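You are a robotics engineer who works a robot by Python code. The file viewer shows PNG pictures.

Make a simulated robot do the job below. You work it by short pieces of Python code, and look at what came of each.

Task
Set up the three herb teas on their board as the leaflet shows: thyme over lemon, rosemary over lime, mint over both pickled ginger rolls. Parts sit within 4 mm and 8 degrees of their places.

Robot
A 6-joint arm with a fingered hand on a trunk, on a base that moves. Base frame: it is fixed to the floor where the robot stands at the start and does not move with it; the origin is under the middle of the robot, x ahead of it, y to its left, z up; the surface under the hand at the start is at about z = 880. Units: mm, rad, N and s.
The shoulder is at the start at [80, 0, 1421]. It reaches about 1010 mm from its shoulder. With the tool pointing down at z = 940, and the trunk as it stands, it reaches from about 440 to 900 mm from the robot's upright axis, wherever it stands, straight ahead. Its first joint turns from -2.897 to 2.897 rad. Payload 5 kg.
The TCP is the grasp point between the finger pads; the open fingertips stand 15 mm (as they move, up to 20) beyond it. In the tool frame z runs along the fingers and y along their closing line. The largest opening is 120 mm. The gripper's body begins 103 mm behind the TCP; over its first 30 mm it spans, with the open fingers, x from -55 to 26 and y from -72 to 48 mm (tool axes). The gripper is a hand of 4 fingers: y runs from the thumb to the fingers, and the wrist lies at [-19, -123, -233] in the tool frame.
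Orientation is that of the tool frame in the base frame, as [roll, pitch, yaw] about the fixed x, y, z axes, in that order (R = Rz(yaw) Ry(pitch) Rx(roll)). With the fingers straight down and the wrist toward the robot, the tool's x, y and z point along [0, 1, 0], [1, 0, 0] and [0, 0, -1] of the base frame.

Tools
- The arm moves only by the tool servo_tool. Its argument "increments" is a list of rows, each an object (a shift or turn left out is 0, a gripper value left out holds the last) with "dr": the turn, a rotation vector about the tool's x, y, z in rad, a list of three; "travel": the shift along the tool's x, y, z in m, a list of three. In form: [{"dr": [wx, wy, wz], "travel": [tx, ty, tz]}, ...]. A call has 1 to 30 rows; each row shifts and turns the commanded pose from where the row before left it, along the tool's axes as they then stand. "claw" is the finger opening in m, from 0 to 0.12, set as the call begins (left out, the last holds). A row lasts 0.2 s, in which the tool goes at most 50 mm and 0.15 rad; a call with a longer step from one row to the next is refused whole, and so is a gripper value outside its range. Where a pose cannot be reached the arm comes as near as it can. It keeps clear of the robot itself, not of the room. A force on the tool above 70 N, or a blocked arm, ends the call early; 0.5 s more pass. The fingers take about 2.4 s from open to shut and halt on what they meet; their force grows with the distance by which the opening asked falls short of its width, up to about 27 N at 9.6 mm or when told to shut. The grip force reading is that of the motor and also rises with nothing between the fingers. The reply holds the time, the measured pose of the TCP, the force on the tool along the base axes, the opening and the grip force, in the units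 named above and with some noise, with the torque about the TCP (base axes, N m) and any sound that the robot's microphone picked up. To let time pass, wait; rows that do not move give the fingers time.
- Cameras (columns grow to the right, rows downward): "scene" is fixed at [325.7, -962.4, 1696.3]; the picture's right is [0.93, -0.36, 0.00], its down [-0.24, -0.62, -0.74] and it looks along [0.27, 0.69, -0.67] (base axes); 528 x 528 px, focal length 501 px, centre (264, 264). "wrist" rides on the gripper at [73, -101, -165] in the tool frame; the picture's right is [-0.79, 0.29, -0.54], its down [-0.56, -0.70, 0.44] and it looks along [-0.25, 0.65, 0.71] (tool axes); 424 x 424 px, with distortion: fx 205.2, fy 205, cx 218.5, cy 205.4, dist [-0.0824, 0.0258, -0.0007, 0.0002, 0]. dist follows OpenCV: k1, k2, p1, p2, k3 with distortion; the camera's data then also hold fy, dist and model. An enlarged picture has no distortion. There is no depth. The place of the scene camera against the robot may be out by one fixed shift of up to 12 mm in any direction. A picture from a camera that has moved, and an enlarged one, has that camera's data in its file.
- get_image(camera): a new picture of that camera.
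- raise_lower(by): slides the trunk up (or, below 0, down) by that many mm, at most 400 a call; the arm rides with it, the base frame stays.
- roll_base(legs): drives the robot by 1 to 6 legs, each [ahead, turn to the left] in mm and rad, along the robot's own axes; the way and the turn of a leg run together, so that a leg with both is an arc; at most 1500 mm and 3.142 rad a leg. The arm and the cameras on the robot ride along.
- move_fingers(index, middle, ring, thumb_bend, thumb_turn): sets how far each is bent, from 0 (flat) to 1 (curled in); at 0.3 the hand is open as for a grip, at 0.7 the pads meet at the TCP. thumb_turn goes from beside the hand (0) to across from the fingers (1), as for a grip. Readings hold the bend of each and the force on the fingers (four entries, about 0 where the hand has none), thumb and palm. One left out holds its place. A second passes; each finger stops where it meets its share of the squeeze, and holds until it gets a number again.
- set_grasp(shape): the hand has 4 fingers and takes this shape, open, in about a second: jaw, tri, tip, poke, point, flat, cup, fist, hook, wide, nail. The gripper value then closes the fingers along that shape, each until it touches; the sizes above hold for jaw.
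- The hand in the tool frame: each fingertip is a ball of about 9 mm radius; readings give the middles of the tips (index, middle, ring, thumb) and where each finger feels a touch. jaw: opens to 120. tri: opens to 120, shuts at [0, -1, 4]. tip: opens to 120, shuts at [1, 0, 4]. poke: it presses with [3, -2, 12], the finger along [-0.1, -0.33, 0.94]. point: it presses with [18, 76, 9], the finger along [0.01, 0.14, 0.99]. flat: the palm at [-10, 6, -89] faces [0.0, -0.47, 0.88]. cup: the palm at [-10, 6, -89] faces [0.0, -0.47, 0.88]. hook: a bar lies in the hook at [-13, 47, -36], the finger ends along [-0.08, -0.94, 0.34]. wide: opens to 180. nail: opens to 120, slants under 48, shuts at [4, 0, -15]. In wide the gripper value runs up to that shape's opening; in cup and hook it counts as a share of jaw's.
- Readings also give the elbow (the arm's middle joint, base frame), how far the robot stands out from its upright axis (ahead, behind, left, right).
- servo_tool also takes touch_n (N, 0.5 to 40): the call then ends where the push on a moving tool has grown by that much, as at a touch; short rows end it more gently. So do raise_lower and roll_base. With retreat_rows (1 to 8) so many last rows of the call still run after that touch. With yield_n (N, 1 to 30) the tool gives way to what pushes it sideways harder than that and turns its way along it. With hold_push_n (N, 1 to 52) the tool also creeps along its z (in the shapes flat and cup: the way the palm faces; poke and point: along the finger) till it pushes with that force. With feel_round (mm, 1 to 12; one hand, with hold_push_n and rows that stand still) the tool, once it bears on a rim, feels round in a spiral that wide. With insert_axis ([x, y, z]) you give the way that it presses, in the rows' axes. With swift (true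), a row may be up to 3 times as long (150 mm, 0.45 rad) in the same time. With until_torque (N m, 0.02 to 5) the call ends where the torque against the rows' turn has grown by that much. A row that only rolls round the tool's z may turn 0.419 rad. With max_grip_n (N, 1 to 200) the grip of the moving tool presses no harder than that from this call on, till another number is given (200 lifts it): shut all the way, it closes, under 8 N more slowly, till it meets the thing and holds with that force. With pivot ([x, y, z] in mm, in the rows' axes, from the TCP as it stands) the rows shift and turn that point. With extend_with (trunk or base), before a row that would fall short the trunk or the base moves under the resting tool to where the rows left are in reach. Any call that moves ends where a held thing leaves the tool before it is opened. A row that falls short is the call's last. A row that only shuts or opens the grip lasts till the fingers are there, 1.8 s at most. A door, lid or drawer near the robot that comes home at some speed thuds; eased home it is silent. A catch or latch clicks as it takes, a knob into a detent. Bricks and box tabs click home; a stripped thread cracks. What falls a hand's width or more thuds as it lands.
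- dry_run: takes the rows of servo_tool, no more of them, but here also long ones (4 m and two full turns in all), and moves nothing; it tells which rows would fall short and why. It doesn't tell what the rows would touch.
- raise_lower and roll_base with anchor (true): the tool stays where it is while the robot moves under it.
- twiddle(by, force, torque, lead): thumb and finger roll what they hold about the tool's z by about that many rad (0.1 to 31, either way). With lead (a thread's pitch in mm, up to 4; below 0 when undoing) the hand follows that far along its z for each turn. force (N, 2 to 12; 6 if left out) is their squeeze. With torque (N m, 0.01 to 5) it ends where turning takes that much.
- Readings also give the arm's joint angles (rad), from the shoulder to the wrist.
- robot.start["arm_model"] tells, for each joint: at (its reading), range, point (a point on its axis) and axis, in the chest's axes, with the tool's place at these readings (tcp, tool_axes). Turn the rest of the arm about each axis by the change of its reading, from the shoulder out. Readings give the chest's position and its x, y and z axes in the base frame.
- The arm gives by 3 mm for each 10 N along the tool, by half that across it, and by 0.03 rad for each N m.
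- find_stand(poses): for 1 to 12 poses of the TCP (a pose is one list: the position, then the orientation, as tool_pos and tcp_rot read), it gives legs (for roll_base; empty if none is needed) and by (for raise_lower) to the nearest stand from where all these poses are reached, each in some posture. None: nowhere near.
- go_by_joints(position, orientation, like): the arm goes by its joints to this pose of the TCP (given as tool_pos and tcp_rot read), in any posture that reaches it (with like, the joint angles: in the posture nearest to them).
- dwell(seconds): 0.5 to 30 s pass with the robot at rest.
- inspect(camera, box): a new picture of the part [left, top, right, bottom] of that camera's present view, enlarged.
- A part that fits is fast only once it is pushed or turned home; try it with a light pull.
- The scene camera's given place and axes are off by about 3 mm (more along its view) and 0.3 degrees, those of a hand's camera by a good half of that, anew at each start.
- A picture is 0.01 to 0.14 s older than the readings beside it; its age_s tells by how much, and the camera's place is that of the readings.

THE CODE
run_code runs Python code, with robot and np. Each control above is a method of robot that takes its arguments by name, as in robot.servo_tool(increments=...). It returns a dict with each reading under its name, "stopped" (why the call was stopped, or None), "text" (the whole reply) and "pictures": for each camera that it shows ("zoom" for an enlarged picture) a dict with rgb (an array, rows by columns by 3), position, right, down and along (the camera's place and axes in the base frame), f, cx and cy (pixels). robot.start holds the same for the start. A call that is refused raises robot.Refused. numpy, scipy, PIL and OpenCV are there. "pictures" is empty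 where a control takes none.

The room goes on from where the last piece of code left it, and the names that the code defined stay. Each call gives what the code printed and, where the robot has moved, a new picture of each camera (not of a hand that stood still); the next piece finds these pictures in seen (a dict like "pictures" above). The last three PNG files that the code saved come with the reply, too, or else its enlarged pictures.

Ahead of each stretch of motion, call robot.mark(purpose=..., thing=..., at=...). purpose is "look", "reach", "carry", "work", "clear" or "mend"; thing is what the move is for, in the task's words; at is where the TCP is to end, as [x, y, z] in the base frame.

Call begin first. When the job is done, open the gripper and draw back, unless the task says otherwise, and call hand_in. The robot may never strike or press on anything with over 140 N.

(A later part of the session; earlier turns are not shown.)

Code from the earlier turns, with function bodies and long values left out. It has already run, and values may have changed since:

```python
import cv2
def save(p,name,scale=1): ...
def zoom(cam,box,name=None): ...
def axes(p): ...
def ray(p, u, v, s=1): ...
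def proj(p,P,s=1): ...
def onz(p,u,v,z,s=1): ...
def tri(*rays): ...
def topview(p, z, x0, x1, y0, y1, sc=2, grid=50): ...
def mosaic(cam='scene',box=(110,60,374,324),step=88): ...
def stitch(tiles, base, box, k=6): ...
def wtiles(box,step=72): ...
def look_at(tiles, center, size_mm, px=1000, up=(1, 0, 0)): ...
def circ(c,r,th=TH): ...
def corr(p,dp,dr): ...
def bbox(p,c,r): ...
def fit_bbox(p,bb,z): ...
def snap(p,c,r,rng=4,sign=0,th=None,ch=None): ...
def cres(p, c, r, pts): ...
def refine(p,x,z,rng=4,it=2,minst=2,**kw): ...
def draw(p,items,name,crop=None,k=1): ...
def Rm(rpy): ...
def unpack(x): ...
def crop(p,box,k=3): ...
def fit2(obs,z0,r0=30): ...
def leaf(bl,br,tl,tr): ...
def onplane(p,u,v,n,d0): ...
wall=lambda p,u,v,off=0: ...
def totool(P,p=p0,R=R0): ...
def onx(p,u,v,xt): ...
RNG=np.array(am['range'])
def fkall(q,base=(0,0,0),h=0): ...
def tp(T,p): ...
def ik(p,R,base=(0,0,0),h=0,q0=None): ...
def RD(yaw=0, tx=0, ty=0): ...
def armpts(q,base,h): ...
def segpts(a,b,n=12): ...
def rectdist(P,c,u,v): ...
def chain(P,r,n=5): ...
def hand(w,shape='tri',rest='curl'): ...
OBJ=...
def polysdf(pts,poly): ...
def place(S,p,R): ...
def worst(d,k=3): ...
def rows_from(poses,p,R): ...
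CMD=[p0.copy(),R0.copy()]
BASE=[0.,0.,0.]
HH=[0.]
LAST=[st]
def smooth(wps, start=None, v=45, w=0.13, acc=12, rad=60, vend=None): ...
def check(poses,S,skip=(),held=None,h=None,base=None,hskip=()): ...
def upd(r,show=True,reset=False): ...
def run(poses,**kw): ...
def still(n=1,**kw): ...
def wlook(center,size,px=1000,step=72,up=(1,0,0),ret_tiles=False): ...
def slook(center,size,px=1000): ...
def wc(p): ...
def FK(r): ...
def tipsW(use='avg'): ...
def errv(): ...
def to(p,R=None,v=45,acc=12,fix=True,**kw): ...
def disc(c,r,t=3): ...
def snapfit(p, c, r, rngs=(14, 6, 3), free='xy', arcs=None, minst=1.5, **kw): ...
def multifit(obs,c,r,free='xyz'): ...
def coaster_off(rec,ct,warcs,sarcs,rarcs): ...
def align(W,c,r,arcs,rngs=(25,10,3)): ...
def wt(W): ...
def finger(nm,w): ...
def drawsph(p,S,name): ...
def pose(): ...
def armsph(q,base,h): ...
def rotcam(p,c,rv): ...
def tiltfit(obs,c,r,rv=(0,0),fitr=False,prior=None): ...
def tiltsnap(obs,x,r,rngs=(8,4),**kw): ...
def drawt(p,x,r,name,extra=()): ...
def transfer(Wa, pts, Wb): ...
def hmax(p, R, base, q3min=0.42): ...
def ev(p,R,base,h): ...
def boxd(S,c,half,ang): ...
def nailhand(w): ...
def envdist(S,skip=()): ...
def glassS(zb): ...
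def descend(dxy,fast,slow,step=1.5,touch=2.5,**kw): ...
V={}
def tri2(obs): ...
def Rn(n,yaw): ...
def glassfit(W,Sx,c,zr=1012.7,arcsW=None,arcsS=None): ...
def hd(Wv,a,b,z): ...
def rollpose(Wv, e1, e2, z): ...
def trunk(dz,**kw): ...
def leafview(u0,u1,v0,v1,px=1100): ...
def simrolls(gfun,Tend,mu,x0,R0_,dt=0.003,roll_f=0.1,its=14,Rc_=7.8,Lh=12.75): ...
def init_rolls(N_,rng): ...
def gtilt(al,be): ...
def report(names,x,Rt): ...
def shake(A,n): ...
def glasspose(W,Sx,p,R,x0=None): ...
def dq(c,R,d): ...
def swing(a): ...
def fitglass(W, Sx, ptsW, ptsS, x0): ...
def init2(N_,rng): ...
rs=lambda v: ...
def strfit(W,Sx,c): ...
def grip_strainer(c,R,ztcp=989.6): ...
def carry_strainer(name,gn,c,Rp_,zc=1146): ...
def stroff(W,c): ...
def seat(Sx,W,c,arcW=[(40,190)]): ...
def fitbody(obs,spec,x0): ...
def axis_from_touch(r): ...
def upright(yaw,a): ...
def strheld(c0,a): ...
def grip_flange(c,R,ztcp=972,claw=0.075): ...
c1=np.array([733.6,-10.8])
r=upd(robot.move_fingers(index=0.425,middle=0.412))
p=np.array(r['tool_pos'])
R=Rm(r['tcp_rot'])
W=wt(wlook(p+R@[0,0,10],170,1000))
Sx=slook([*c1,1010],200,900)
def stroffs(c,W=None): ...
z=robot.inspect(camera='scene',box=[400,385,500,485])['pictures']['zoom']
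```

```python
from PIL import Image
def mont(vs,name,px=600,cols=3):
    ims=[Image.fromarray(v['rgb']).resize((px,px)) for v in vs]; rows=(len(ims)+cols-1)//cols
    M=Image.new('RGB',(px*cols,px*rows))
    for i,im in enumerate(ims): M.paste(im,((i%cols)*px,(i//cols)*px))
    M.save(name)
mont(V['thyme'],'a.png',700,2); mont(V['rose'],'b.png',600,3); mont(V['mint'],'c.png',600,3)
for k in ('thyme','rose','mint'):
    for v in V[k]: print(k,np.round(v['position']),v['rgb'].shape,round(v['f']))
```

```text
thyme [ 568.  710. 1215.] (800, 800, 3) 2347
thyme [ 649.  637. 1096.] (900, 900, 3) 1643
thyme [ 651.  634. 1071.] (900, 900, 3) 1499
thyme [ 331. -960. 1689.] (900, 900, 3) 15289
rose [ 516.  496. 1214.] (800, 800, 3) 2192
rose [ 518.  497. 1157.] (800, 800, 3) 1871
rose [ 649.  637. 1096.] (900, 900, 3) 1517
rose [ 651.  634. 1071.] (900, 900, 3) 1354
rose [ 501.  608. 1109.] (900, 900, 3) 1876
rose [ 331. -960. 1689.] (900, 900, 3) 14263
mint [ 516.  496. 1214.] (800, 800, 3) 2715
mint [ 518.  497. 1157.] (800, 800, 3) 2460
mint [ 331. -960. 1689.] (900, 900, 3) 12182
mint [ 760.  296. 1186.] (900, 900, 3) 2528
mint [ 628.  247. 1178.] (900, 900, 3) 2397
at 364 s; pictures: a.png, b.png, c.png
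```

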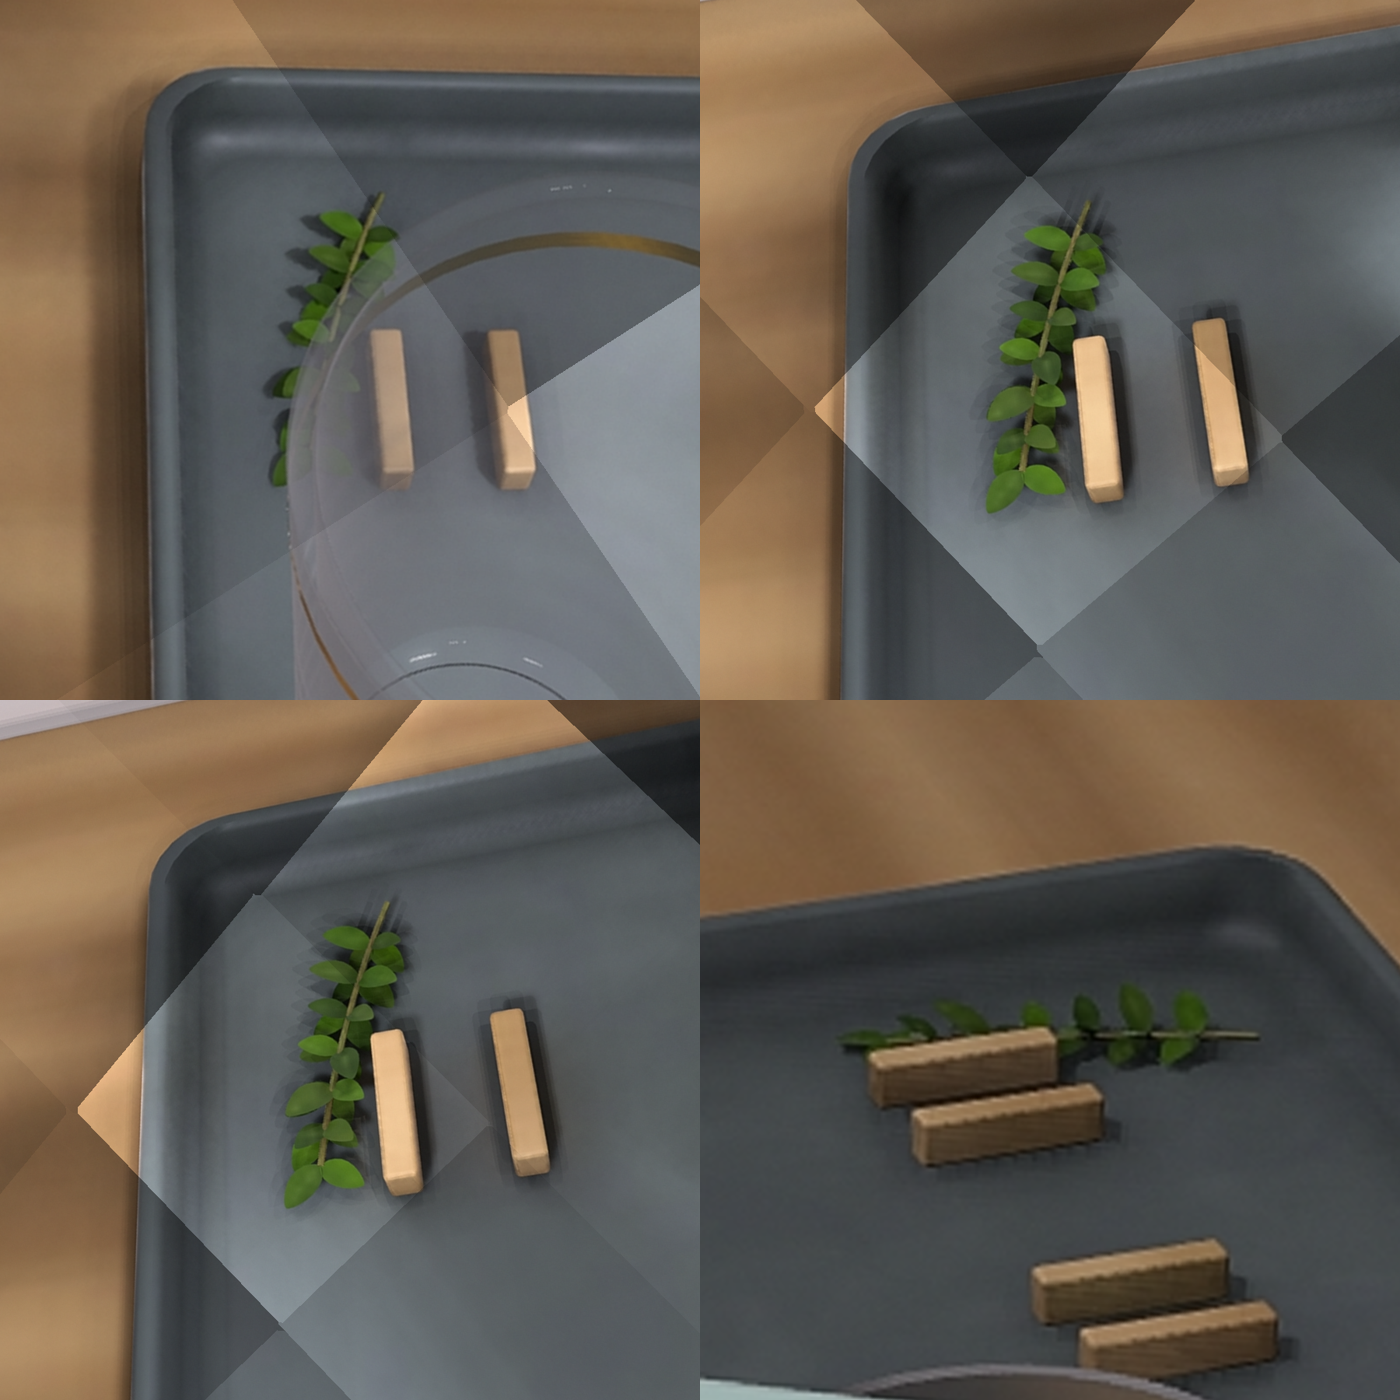

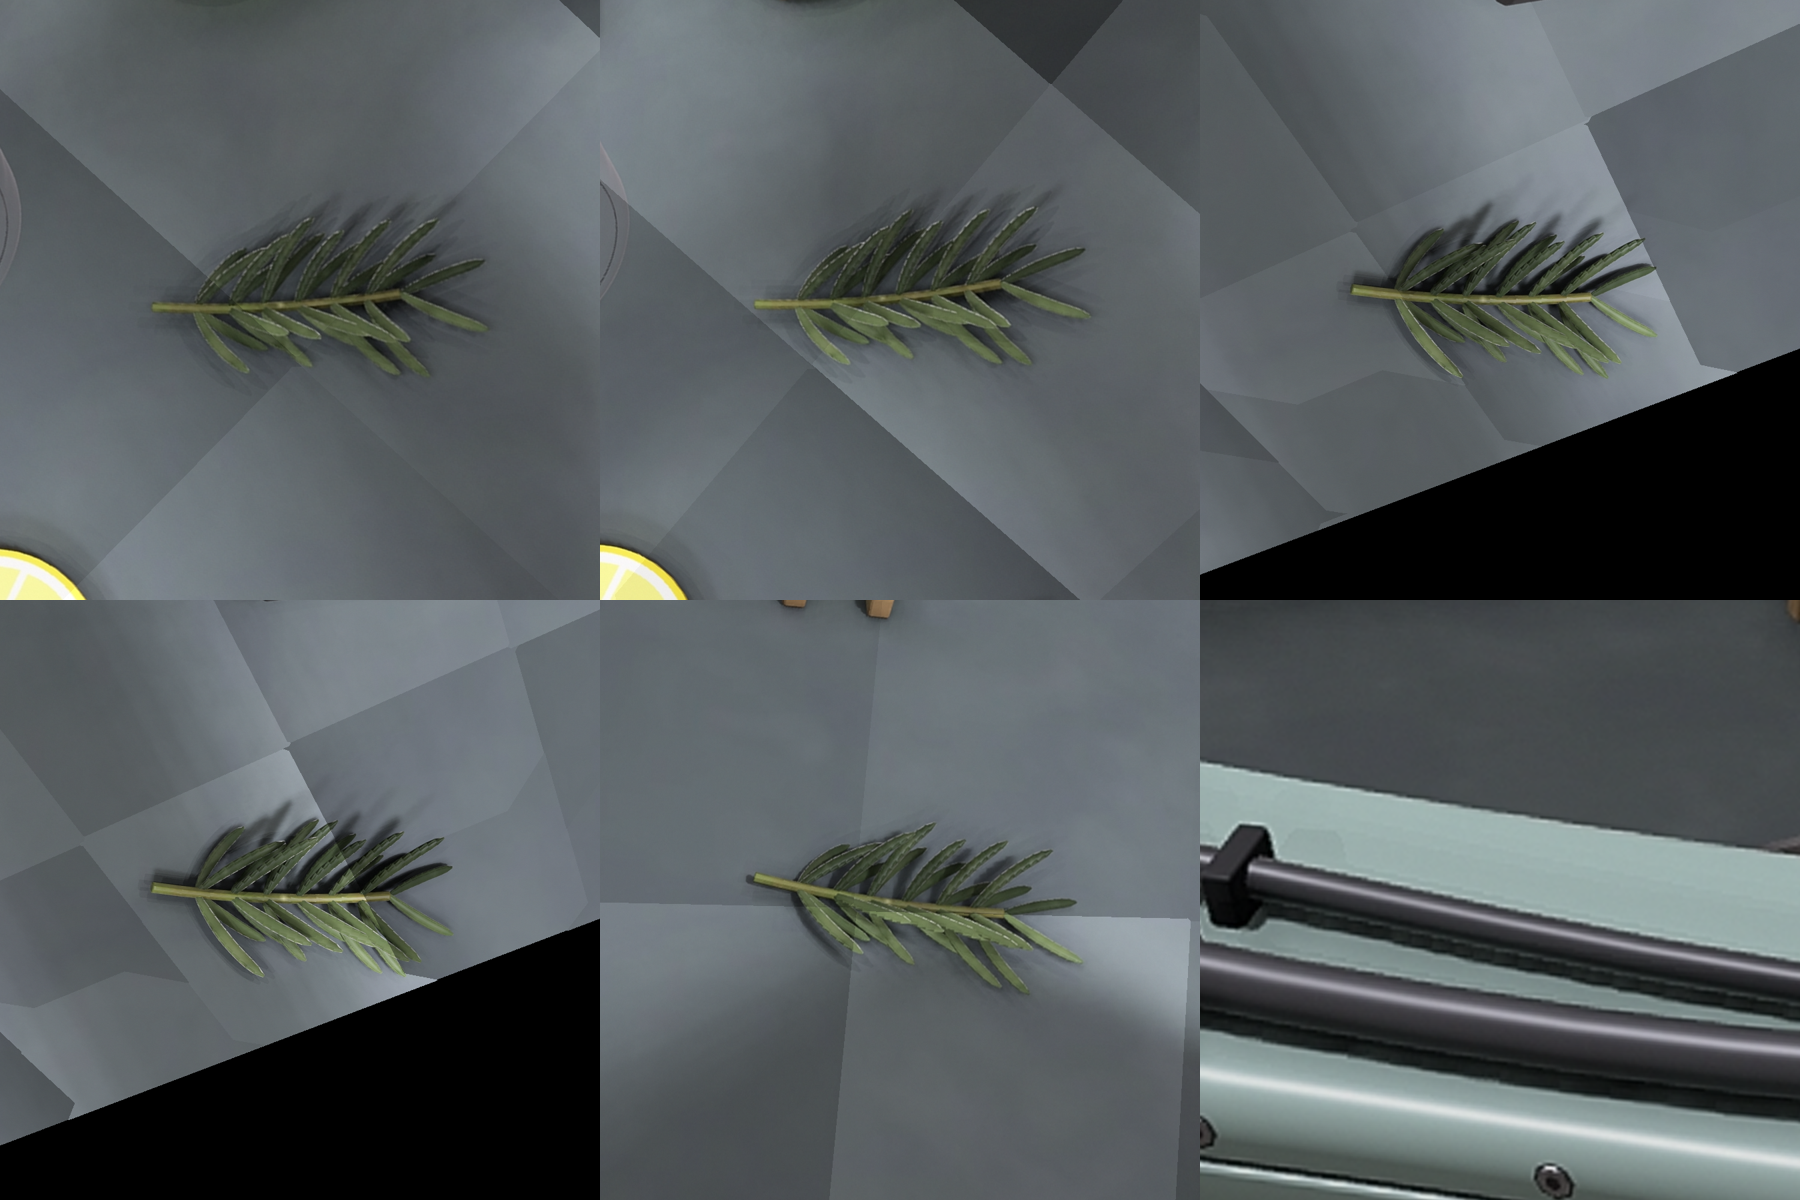

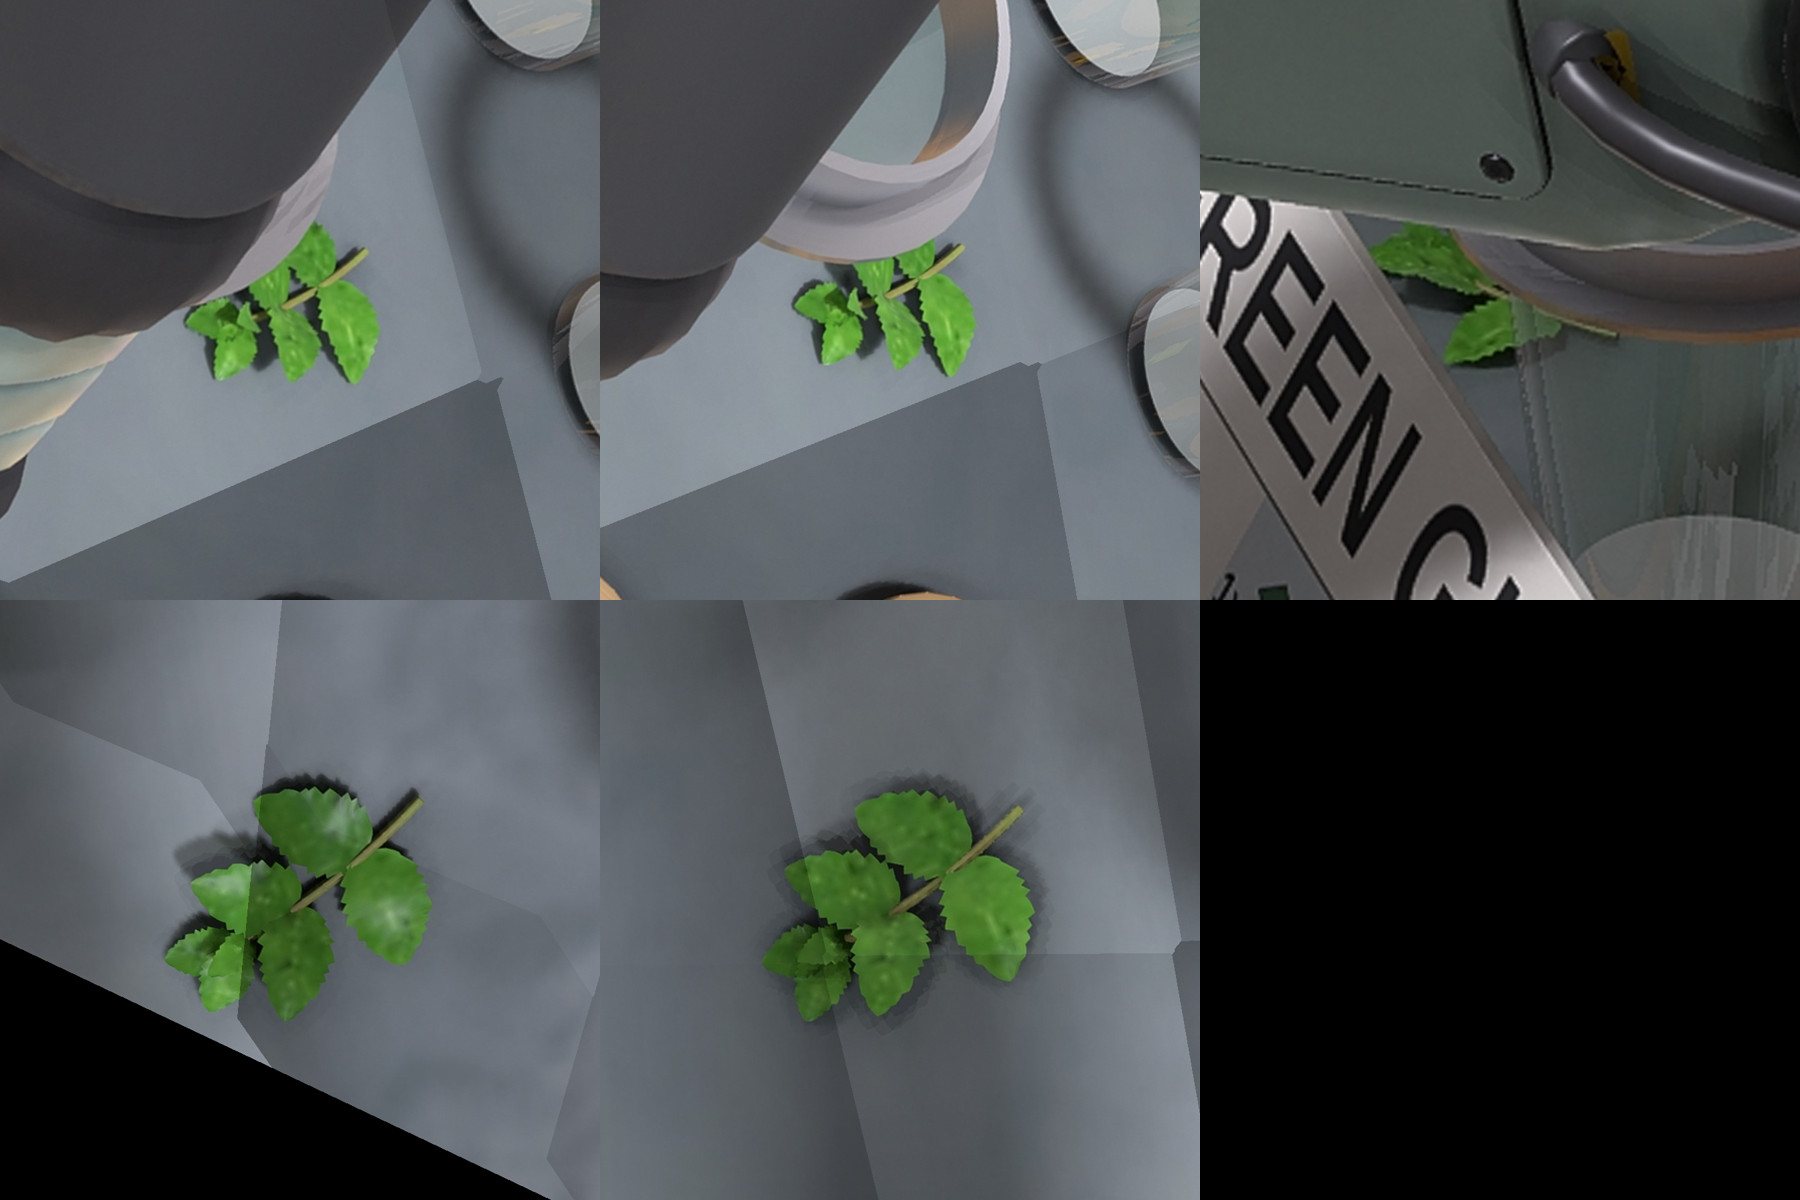

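```python
def T(key,lst,px):
    return tri2([(V[key][i],(u*V[key][i]['rgb'].shape[0]/px,v*V[key][i]['rgb'].shape[0]/px)) for i,u,v in lst])
np.set_printoptions(precision=1,suppress=True)
print('thyme end',T('thyme',[(0,382,194),(1,388,202),(2,387,202),(3,558,336)],700))
print('thyme tipleaf',T('thyme',[(1,288,512),(2,286,507),(3,138,341)],700))
print('thyme node1',T('thyme',[(0,366,229),(1,374,240),(2,370,242),(3,493,335)],700))
print('thyme lastnode',T('thyme',[(1,321,472),(2,320,464)],700))
print('rose end',T('rose',[(0,153,307),(1,155,304),(2,153,290),(3,153,288),(4,154,277)],600))
print('rose tip',T('rose',[(0,403,295),(1,402,286),(2,391,298),(3,390,297),(4,405,314)],600))
print('rose node1',T('rose',[(0,197,307),(1,198,304),(2,196,294),(3,198,292),(4,198,287)],600))
print('rose needleA',T('rose',[(0,486,329),(1,489,316),(2,452,335),(3,452,335),(4,481,363)],600))
print('rose needleB',T('rose',[(0,485,262),(1,484,250),(2,455,268),(3,452,267),(4,477,302)],600))
print('rose needleC',T('rose',[(0,248,373),(1,248,363),(2,261,377),(3,263,375),(4,262,353)],600))
print('rose needleD',T('rose',[(0,429,377),(1,429,365),(4,427,393)],600))
print('rose needleE',T('rose',[(0,312,219),(1,311,211),(4,335,224)],600))
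print('mint end',T('mint',[(0,366,249),(1,363,244),(2,418,335),(3,421,201),(4,421,207)],600))
print('mint leaf1',T('mint',[(0,355,383),(1,349,377),(2,247,362),(3,403,365),(4,411,381)],600))
print('mint leaf2',T('mint',[(0,295,381),(1,301,369),(3,288,420),(4,278,416)],600))
print('mint leaf3',T('mint',[(0,220,380),(1,227,364),(3,215,411),(4,210,420)],600))
print('mint leaf4',T('mint',[(0,186,322),(1,193,306),(3,164,358),(4,163,361)],600))
print('mint leaf5',T('mint',[(3,191,284),(4,184,270)],600))
print('mint leaf6',T('mint',[(3,254,198),(4,255,208)],600))
```

```text
thyme end (array([799. , 664.8, 892.3]), 1.8)
thyme tipleaf (array([735.5, 683.7, 890.5]), 1.5)
thyme node1 (array([789.7, 668. , 892.5]), 1.7)
thyme lastnode (array([735.9, 674.3, 906. ]), 1.1)
rose end (array([655.7, 588.2, 890.7]), 1.9)
rose tip (array([654.3, 532.8, 890.7]), 1.8)
rose node1 (array([655. , 578.5, 890. ]), 2.0)
rose needleA (array([645.7, 515.3, 888.7]), 1.8)
rose needleB (array([661.6, 515. , 889. ]), 1.8)
rose needleC (array([637.5, 565.6, 894.5]), 2.0)
rose needleD (array([636.5, 528.4, 887. ]), 0.7)
rose needleE (array([670.3, 551.3, 898.1]), 0.8)
mint end (array([699.4, 226.8, 891.3]), 1.4)
mint leaf1 (array([667.4, 229. , 889.3]), 1.3)
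mint leaf2 (array([660.4, 252.3, 897.9]), 1.1)
mint leaf3 (array([660.3, 264.9, 889.1]), 1.2)
mint leaf4 (array([671. , 273.9, 888.7]), 1.1)
mint leaf5 (array([685.9, 269. , 896.4]), 0.3)
mint leaf6 (array([699.4, 256.5, 888.1]), 0.4)
at 364 s; pictures: none, as the robot has not moved
```

```python
def topview(p,x0,x1,y0,y1,z,s=4):
    gx,gy=np.meshgrid(np.arange(y1,y0,-1/s),np.arange(x1,x0,-1/s))
    P=np.c_[gy.ravel(),gx.ravel(),np.full(gx.size,z)]
    q=proj(p,P).reshape(gx.shape+(2,)).astype(np.float32)
    im=cv2.remap(p['rgb'],q[...,0],q[...,1],cv2.INTER_CUBIC).copy()
    for x in range(int(np.ceil(x0/20))*20,int(x1),20):
        v=int((x1-x)*s); cv2.line(im,(0,v),(12,v),(255,255,0),1); cv2.putText(im,str(x),(14,v+4),0,0.4,(255,255,0),1)
        for y in range(int(np.ceil(y0/20))*20,int(y1),20): cv2.circle(im,(int((y1-y)*s),v),1,(255,0,0),-1)
    for y in range(int(np.ceil(y0/20))*20,int(y1),20):
        u=int((y1-y)*s); cv2.line(im,(u,0),(u,12),(255,255,0),1); cv2.putText(im,str(y),(u-12,24),0,0.4,(255,255,0),1)
    return im
Sx=slook([660,560,890],400,1400); save(Sx,'a.png')
Image.fromarray(topview(Sx,480,850,380,730,897,3)).save('b.png')
Image.fromarray(topview(V['thyme'][1],700,840,610,730,890,8)).save('c.png')
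```

```text
at 364 s; pictures: a.png, b.png, c.png
```

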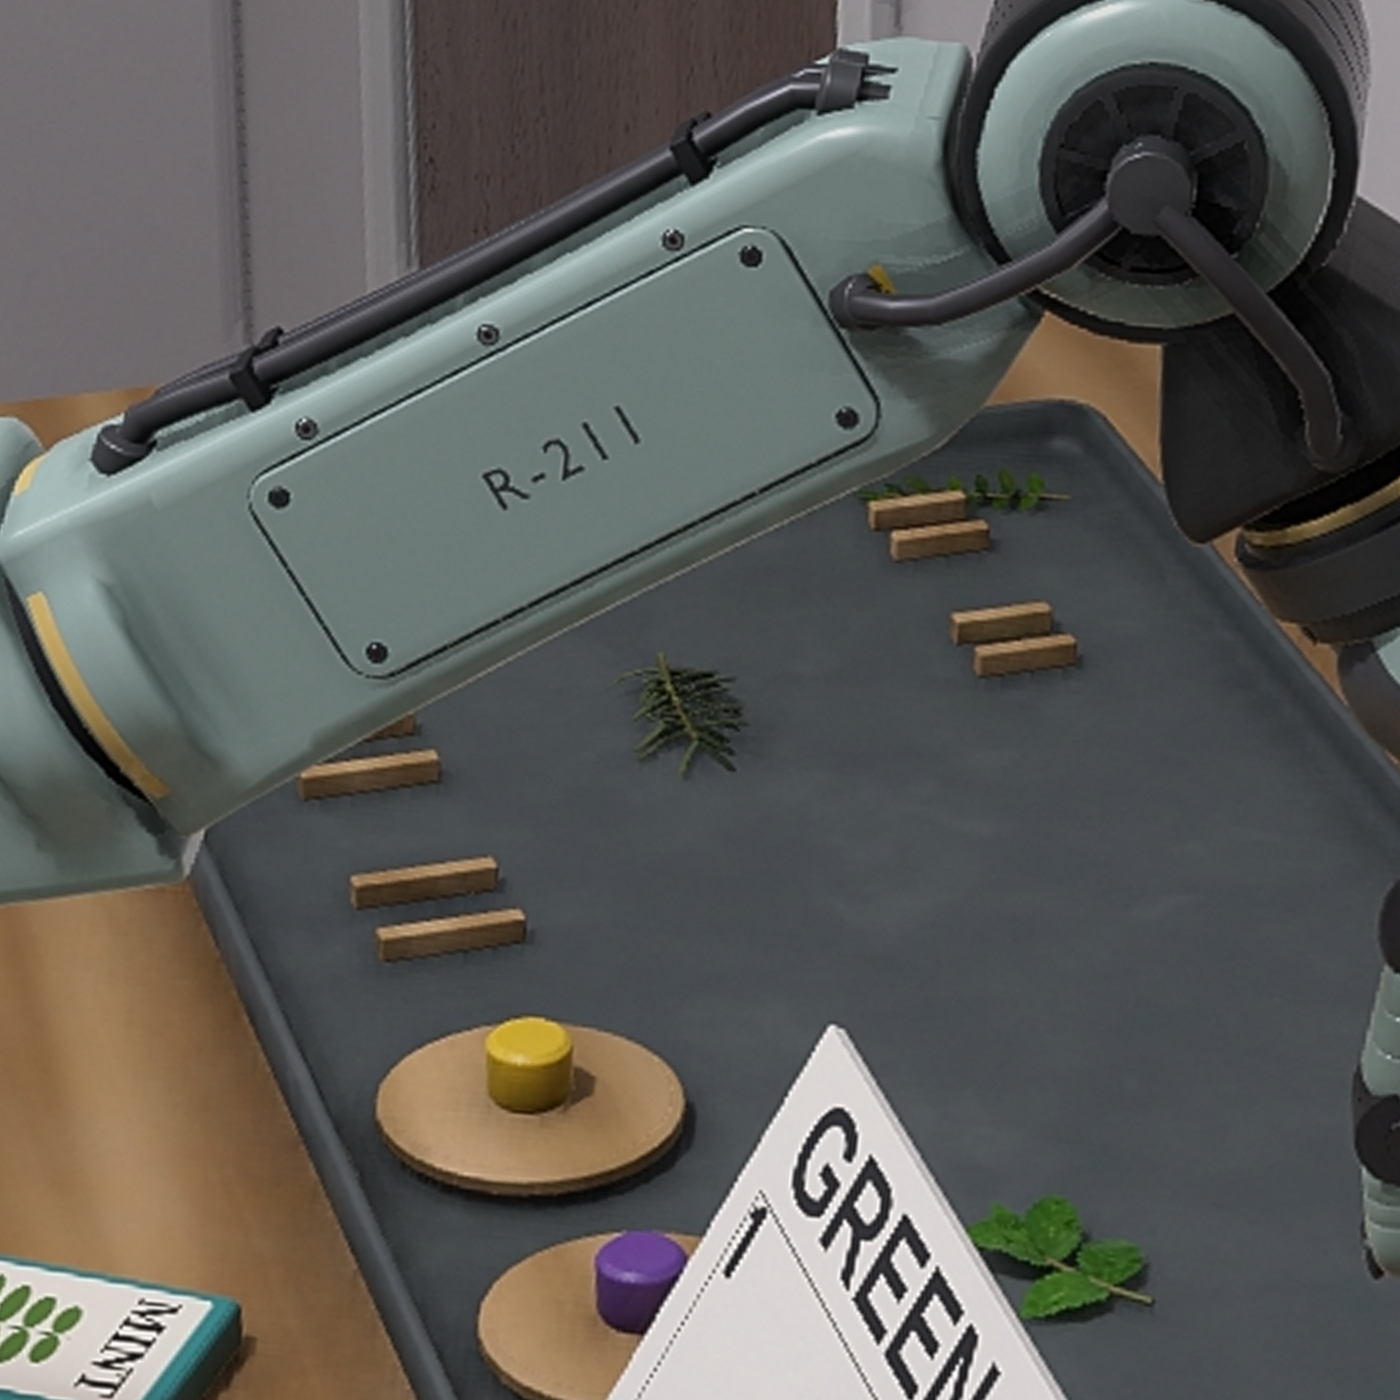

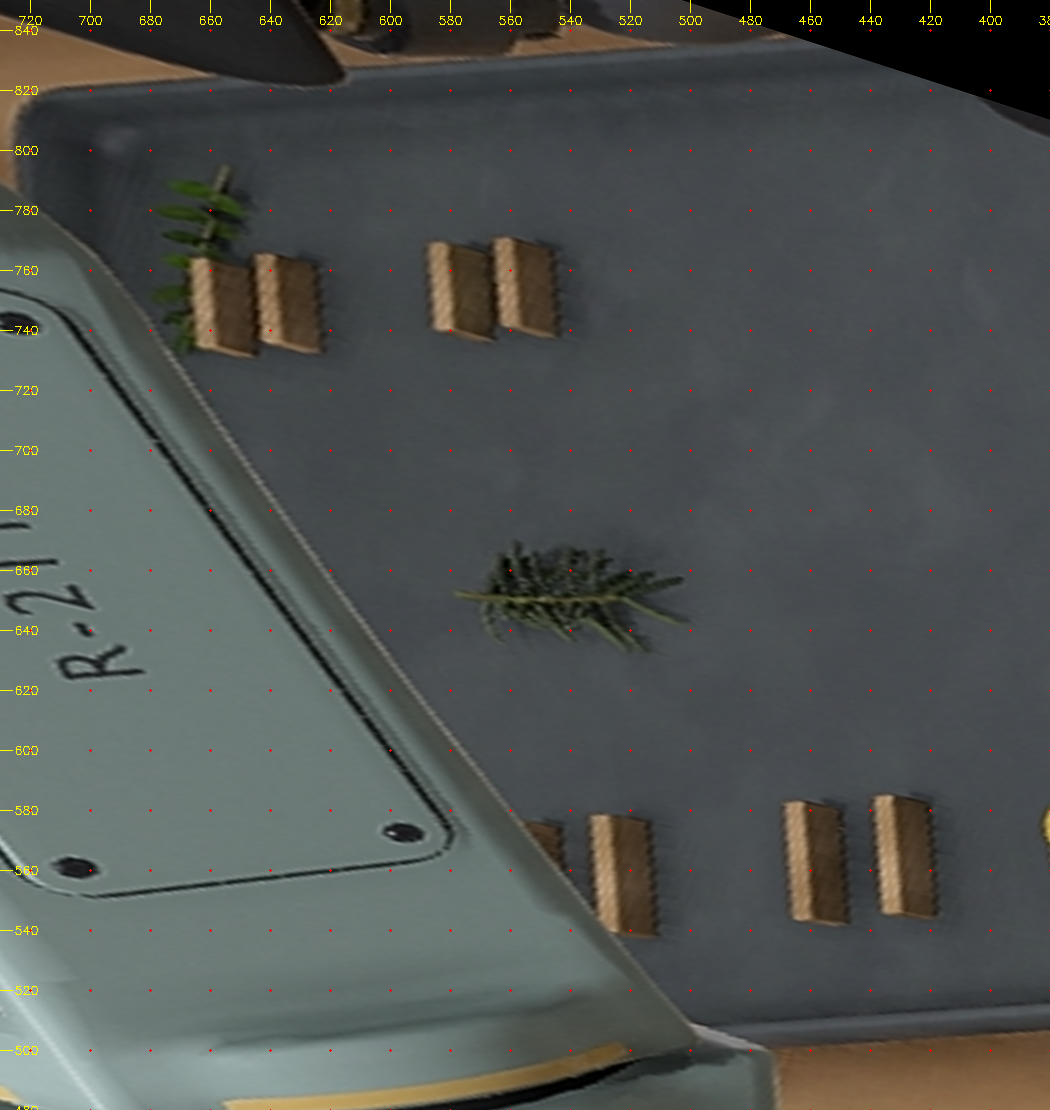

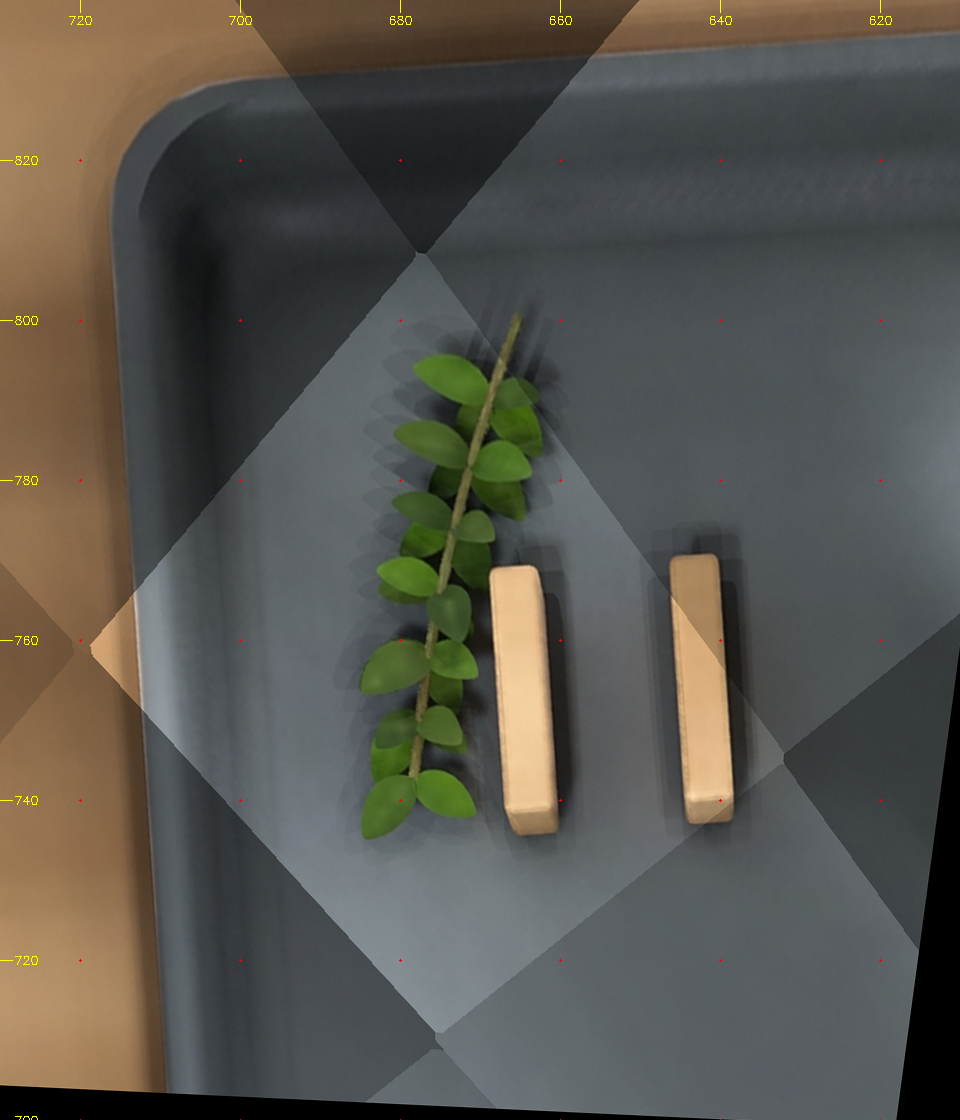

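```python
PIN=np.array([3,0,-12.])
def sprig(d,Ls,Lt,rad):
    # d: tool-frame direction from the pinch to the stem's end
    d=np.array(d,float); return np.array([[*(PIN+d*s),2 if s>Ls-8 else (rad*0.6 if s>Ls-18 or s<-Lt+8 else rad)] for s in np.linspace(-Lt,Ls,15)])
def relpose(c,yaw,ty,d,Ls,zp,lead=0.6):
    R=RD(yaw,0,ty); dw=R@np.array(d,float); pin=np.r_[np.array(c)-dw[:2]*Ls*lead,zp]; return pin-R@PIN,R
def tryrel(c,yaw,ty,d,Ls,zp,w=34,h=None):
    h=HH[0] if h is None else h
    p,R=relpose(c,yaw,ty,d,Ls,zp); q,e=ik(p,R,BASE,h,[0,0.7,0,1.2,-0.2,-1.3,0.3])
    if e>0.5: return 'X'
    dd=envdist(np.vstack([armsph(q,BASE,h),place(nailhand(w),p,R)])); return str(np.round(q[[3,4,5,6]],2).tolist())+str(worst(dd,2))
for ty in (-55,-70,-85):
    for yaw in (-90,-70,-50,-30,-10,10):
        print(ty,yaw,tryrel((738.4,-127.3),yaw,ty,[1,0,0],46,1055))
print(RNG)
```

```text
-55 -90 X
-55 -70 X
-55 -50 X
-55 -30 [1.02, -1.0, -1.28, 0.03][('I2', 11.1), ('G2', 21.3)]
-55 -10 [1.33, -0.75, -1.07, -0.36][('I2', 11.1), ('G2', 21.3)]
-55 10 [1.49, -0.32, -0.9, -0.84][('I2', 11.1), ('G2', 21.3)]
-70 -90 X
-70 -70 X
-70 -50 X
-70 -30 [0.77, -1.28, -1.27, 0.14][('I2', 9.7), ('I1', 17.0)]
-70 -10 [1.23, -1.08, -0.98, -0.23][('I2', 9.7), ('G2', 19.5)]
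-70 10 [1.46, -0.64, -0.69, -0.71][('I2', 9.7), ('G2', 19.5)]
-85 -90 X
-85 -70 X
-85 -50 X
-85 -30 X
-85 -10 [1.07, -1.46, -0.94, -0.04][('I1', 1.7), ('I2', 8.2)]
-85 10 [1.37, -1.16, -0.53, -0.37][('I1', 0.9), ('I2', 8.2)]
[[-2.9  2.9]
 [-1.2  2.2]
 [ 0.   0. ]
 [ 0.   2.6]
 [-2.9  2.9]
 [-2.   2. ]
 [-3.   3. ]]
at 364 s; pictures: none, as the robot has not moved
```

```python
RR=RD(-1); pr=np.array([653.7,542.0]); tgt=np.r_[pr,0]-RR@[2,0,0]
p=CMD[0].copy()
ps=smooth([([*p[:2],1082],CMD[1]),([690,300,1050],RD(-8)),([tgt[0],tgt[1]-10,975],RR),([tgt[0],tgt[1],945],RR)],rad=30,v=49,acc=12)
ok,cl=check(ps[2:],hand(96,'tri'))
if ok and cl>3:
    robot.mark(purpose='clear',thing='third strainer',at=[float(p[0]),float(p[1]),1082.0])
    r=run(ps[:3],claw=0.096)
    if not r['stopped']:
        robot.mark(purpose='reach',thing='rosemary',at=[float(tgt[0]),float(tgt[1]),884.0])
        r=run(ps[3:])
    if not r['stopped']:
        upd(robot.set_grasp(shape='nail'))
        W=wt(wlook([654,550,890],150,1000)); Sx=slook([654,550,890],150,900); V['rose']+= [W,Sx]
        save(W,'a.png'); save(Sx,'b.png')
```

```text
rows 15 ikerr 0.0 q3min 1.42 q5max 1.66 dq 0.10 [('I1', 26.6), ('G1', 34.3), ('I2', 74.9), ('G2', 78.0)]
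stop: None | pos [ 730.9   15.8 1080. ] err [ 1.  -1.5  0.3] rot err [0.16, -0.2, -0.13] F [-0.6, 0.2, -1.1] open 95.9 grip 0.1 h 30 t 365.6
   tips [[10.9, 55.8, 5.1], [-10.6, 57.5, 5.3], [-32.7, -7.5, -66.5], [0.3, -59.2, 4.2]] ff [0.0, 0.0, 0.1, 0.0, 0.1, 0.0] {"joints allow a turn about the tool's z of": [1.396, -1.745]}
stop: None | pos [654.  539.2 944.9] err [ 0.3 -0.8 -0.1] rot err [-0.0, -0.09, -0.08] F [0.0, 0.0, 0.8] open 95.9 grip 0.1 h 30 t 368.8
   tips [[10.9, 55.8, 5.1], [-10.6, 57.5, 5.3], [-32.7, -7.5, -66.5], [0.3, -59.2, 4.2]] ff [0.0, 0.0, 0.1, 0.1, 0.0, 0.0] {"joints allow a turn about the tool's z of": [1.222, -2.094]}
stop: None | pos [654.  539.  945.3] err [ 0.3 -1.   0.3] rot err [-0.0, -0.09, -0.08] F [-0.4, 0.9, 0.6] open 119.3 grip 0.1 h 31 t 369.7
   tips [[0.9, 67.4, 3.2], [-11.0, -3.8, -49.6], [-32.7, -7.5, -66.5], [-0.2, -69.3, 2.6]] ff [0.1, 0.0, 0.0, 0.0, 0.1, 0.0] {}
at 370 s; pictures: scene, wrist, a.png, b.png
```

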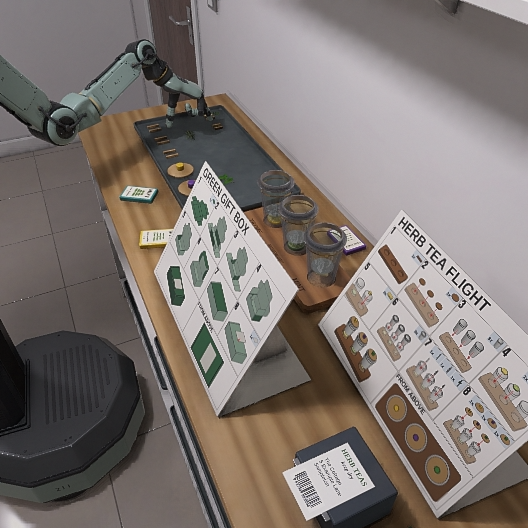

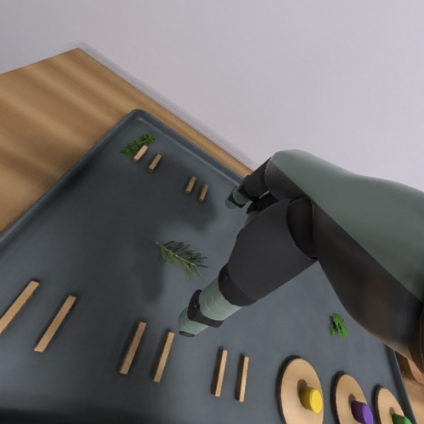

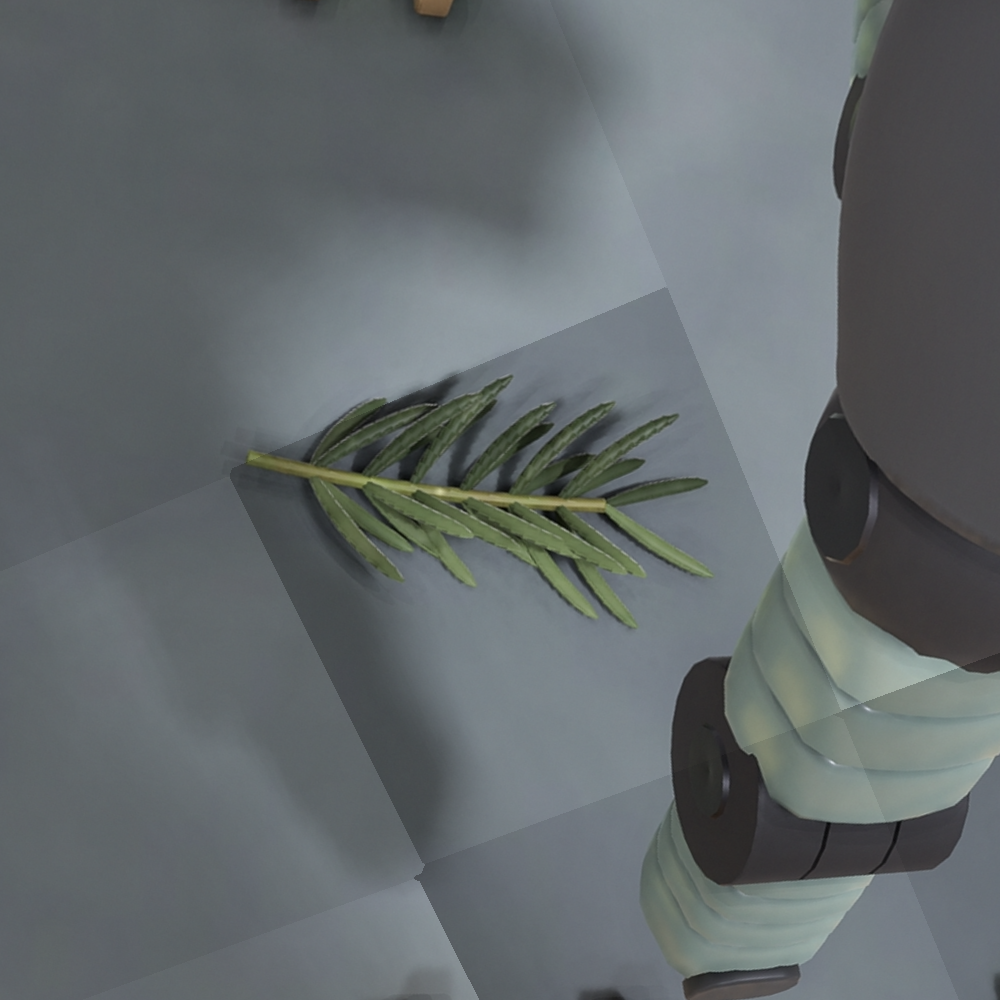

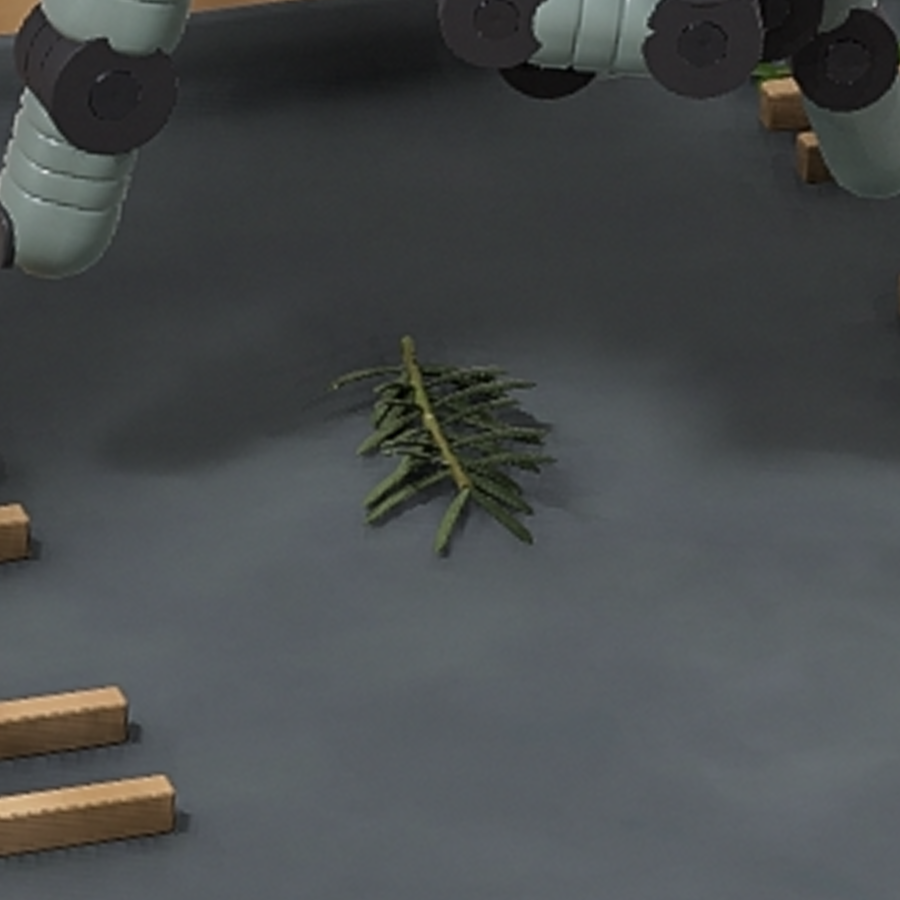

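```python
for nm,a_,b_ in [('end',(250,458),(407,340)),('tip',(604,505),(465,489)),('A',(711,575),(440,555)),('B',(708,482),(531,543)),('C',(402,581),(332,387)),('D',(636,628),(369,524)),('D2',(596,617),(364,507)),('E',(679,415),(556,461)),('F',(512,376),(536,384))]:
    print(nm,tri2([(W,a_),(Sx,b_)]),onz(W,*a_,892))
```

```text
end (array([653.7, 587. , 891.9]), 0.9) [652.7 587.  892. ]
tip (array([652.4, 532.8, 891.4]), 0.4) [651.7 533.  892. ]
A (array([644.1, 514.6, 889.3]), 0.8) [642.1 516.  892. ]
B (array([659.4, 514.6, 889.8]), 0.7) [657.7 515.7 892. ]
C (array([636. , 564.9, 895.8]), 1.1) [636.2 564.2 892. ]
D (array([634.5, 527.3, 889.4]), 1.1) [632.4 528.5 892. ]
D2 (array([635.3, 533.7, 889.3]), 0.7) [633.6 534.7 892. ]
E (array([665.4, 523.3, 899.8]), 0.8) [668.7 520.  892. ]
F (array([668. , 550. , 900.4]), 0.8) [671.6 547.6 892. ]
at 370 s; pictures: none, as the robot has not moved
```

```python
pr=np.array([651.6,541.5]); e=errv()
t=np.r_[(np.r_[pr,0]-RR@[1.5,0,0])[:2]-e[:2]*0.5,892]
p0=CMD[0].copy()
fr=[0.06,0.15,0.26,0.38,0.5,0.62,0.74,0.85,0.94,1.0]
ps=[(np.r_[p0[:2]+(t[:2]-p0[:2])*min(1,f*2),p0[2]+(t[2]-p0[2])*f],RR) for f in fr]
r=run(ps,claw=0.042)
if not r['stopped'] and r['opening']<46:
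    d=(np.r_[pr,0]-RR@[1.5,0,0])[:2]-np.array(r['tool_pos'])[:2]; print('d',d)
    r=descend(d*0.6 if np.abs(d).max()>1.2 else [0,0],5,10.5,step=1.5,touch=3)
W=wt(wlook([652,545,892],130,1000)); Sx=slook([652,545,895],150,900); save(W,'a.png'); save(Sx,'b.png')
print(tipsW())
```

```text
stop: None | pos [652.9 539.8 892. ] err [ 1.5 -0.7  0. ] rot err [-0.0, -0.09, -0.08] F [0.5, 0.0, 0.3] open 41.1 grip 0.1 h 31 t 372.1
   tips [[2.6, 29.7, -15.0], [-11.5, -4.6, -55.0], [-33.3, -7.7, -65.0], [3.5, -30.3, -16.5]] ff [0.1, 0.1, 0.0, 0.0, 0.1, 0.0] {"joints allow a turn about the tool's z of": [1.047, -1.92]}
d [-1.3  0.2]
stop: stopped in row 7: the force on the tool changed by as much as was asked; the commanded pose now lies on the row's line, as far along as the tool got | pos [653.4 540.  881.1] err [0. 0. 0.] rot err [0.0, 0.0, 0.0] F [0.4, 0.7, 1.7] open 40.8 grip 0.1 h 31 t 374.1
   tips [[2.6, 29.7, -15.0], [-11.5, -4.6, -55.0], [-33.3, -7.7, -65.0], [3.5, -30.3, -16.5]] ff [1.2, 0.0, 0.0, 0.0, 0.0, 0.0] {'touch': [[7.9, 24.8, -5.2], None, None, None], "joints allow a turn about the tool's z of": [1.047, -1.745], 'stopped in row 7': "the force on the tool changed by as much as was asked; the commanded pose now lies on the row's line, as far along as the tool got"}
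[[683.1 542.  896.2]
 [648.4 528.5 936.1]
 [644.8 506.7 946. ]
 [623.1 544.  897.5]]
at 374 s; pictures: scene, wrist, a.png, b.png
```

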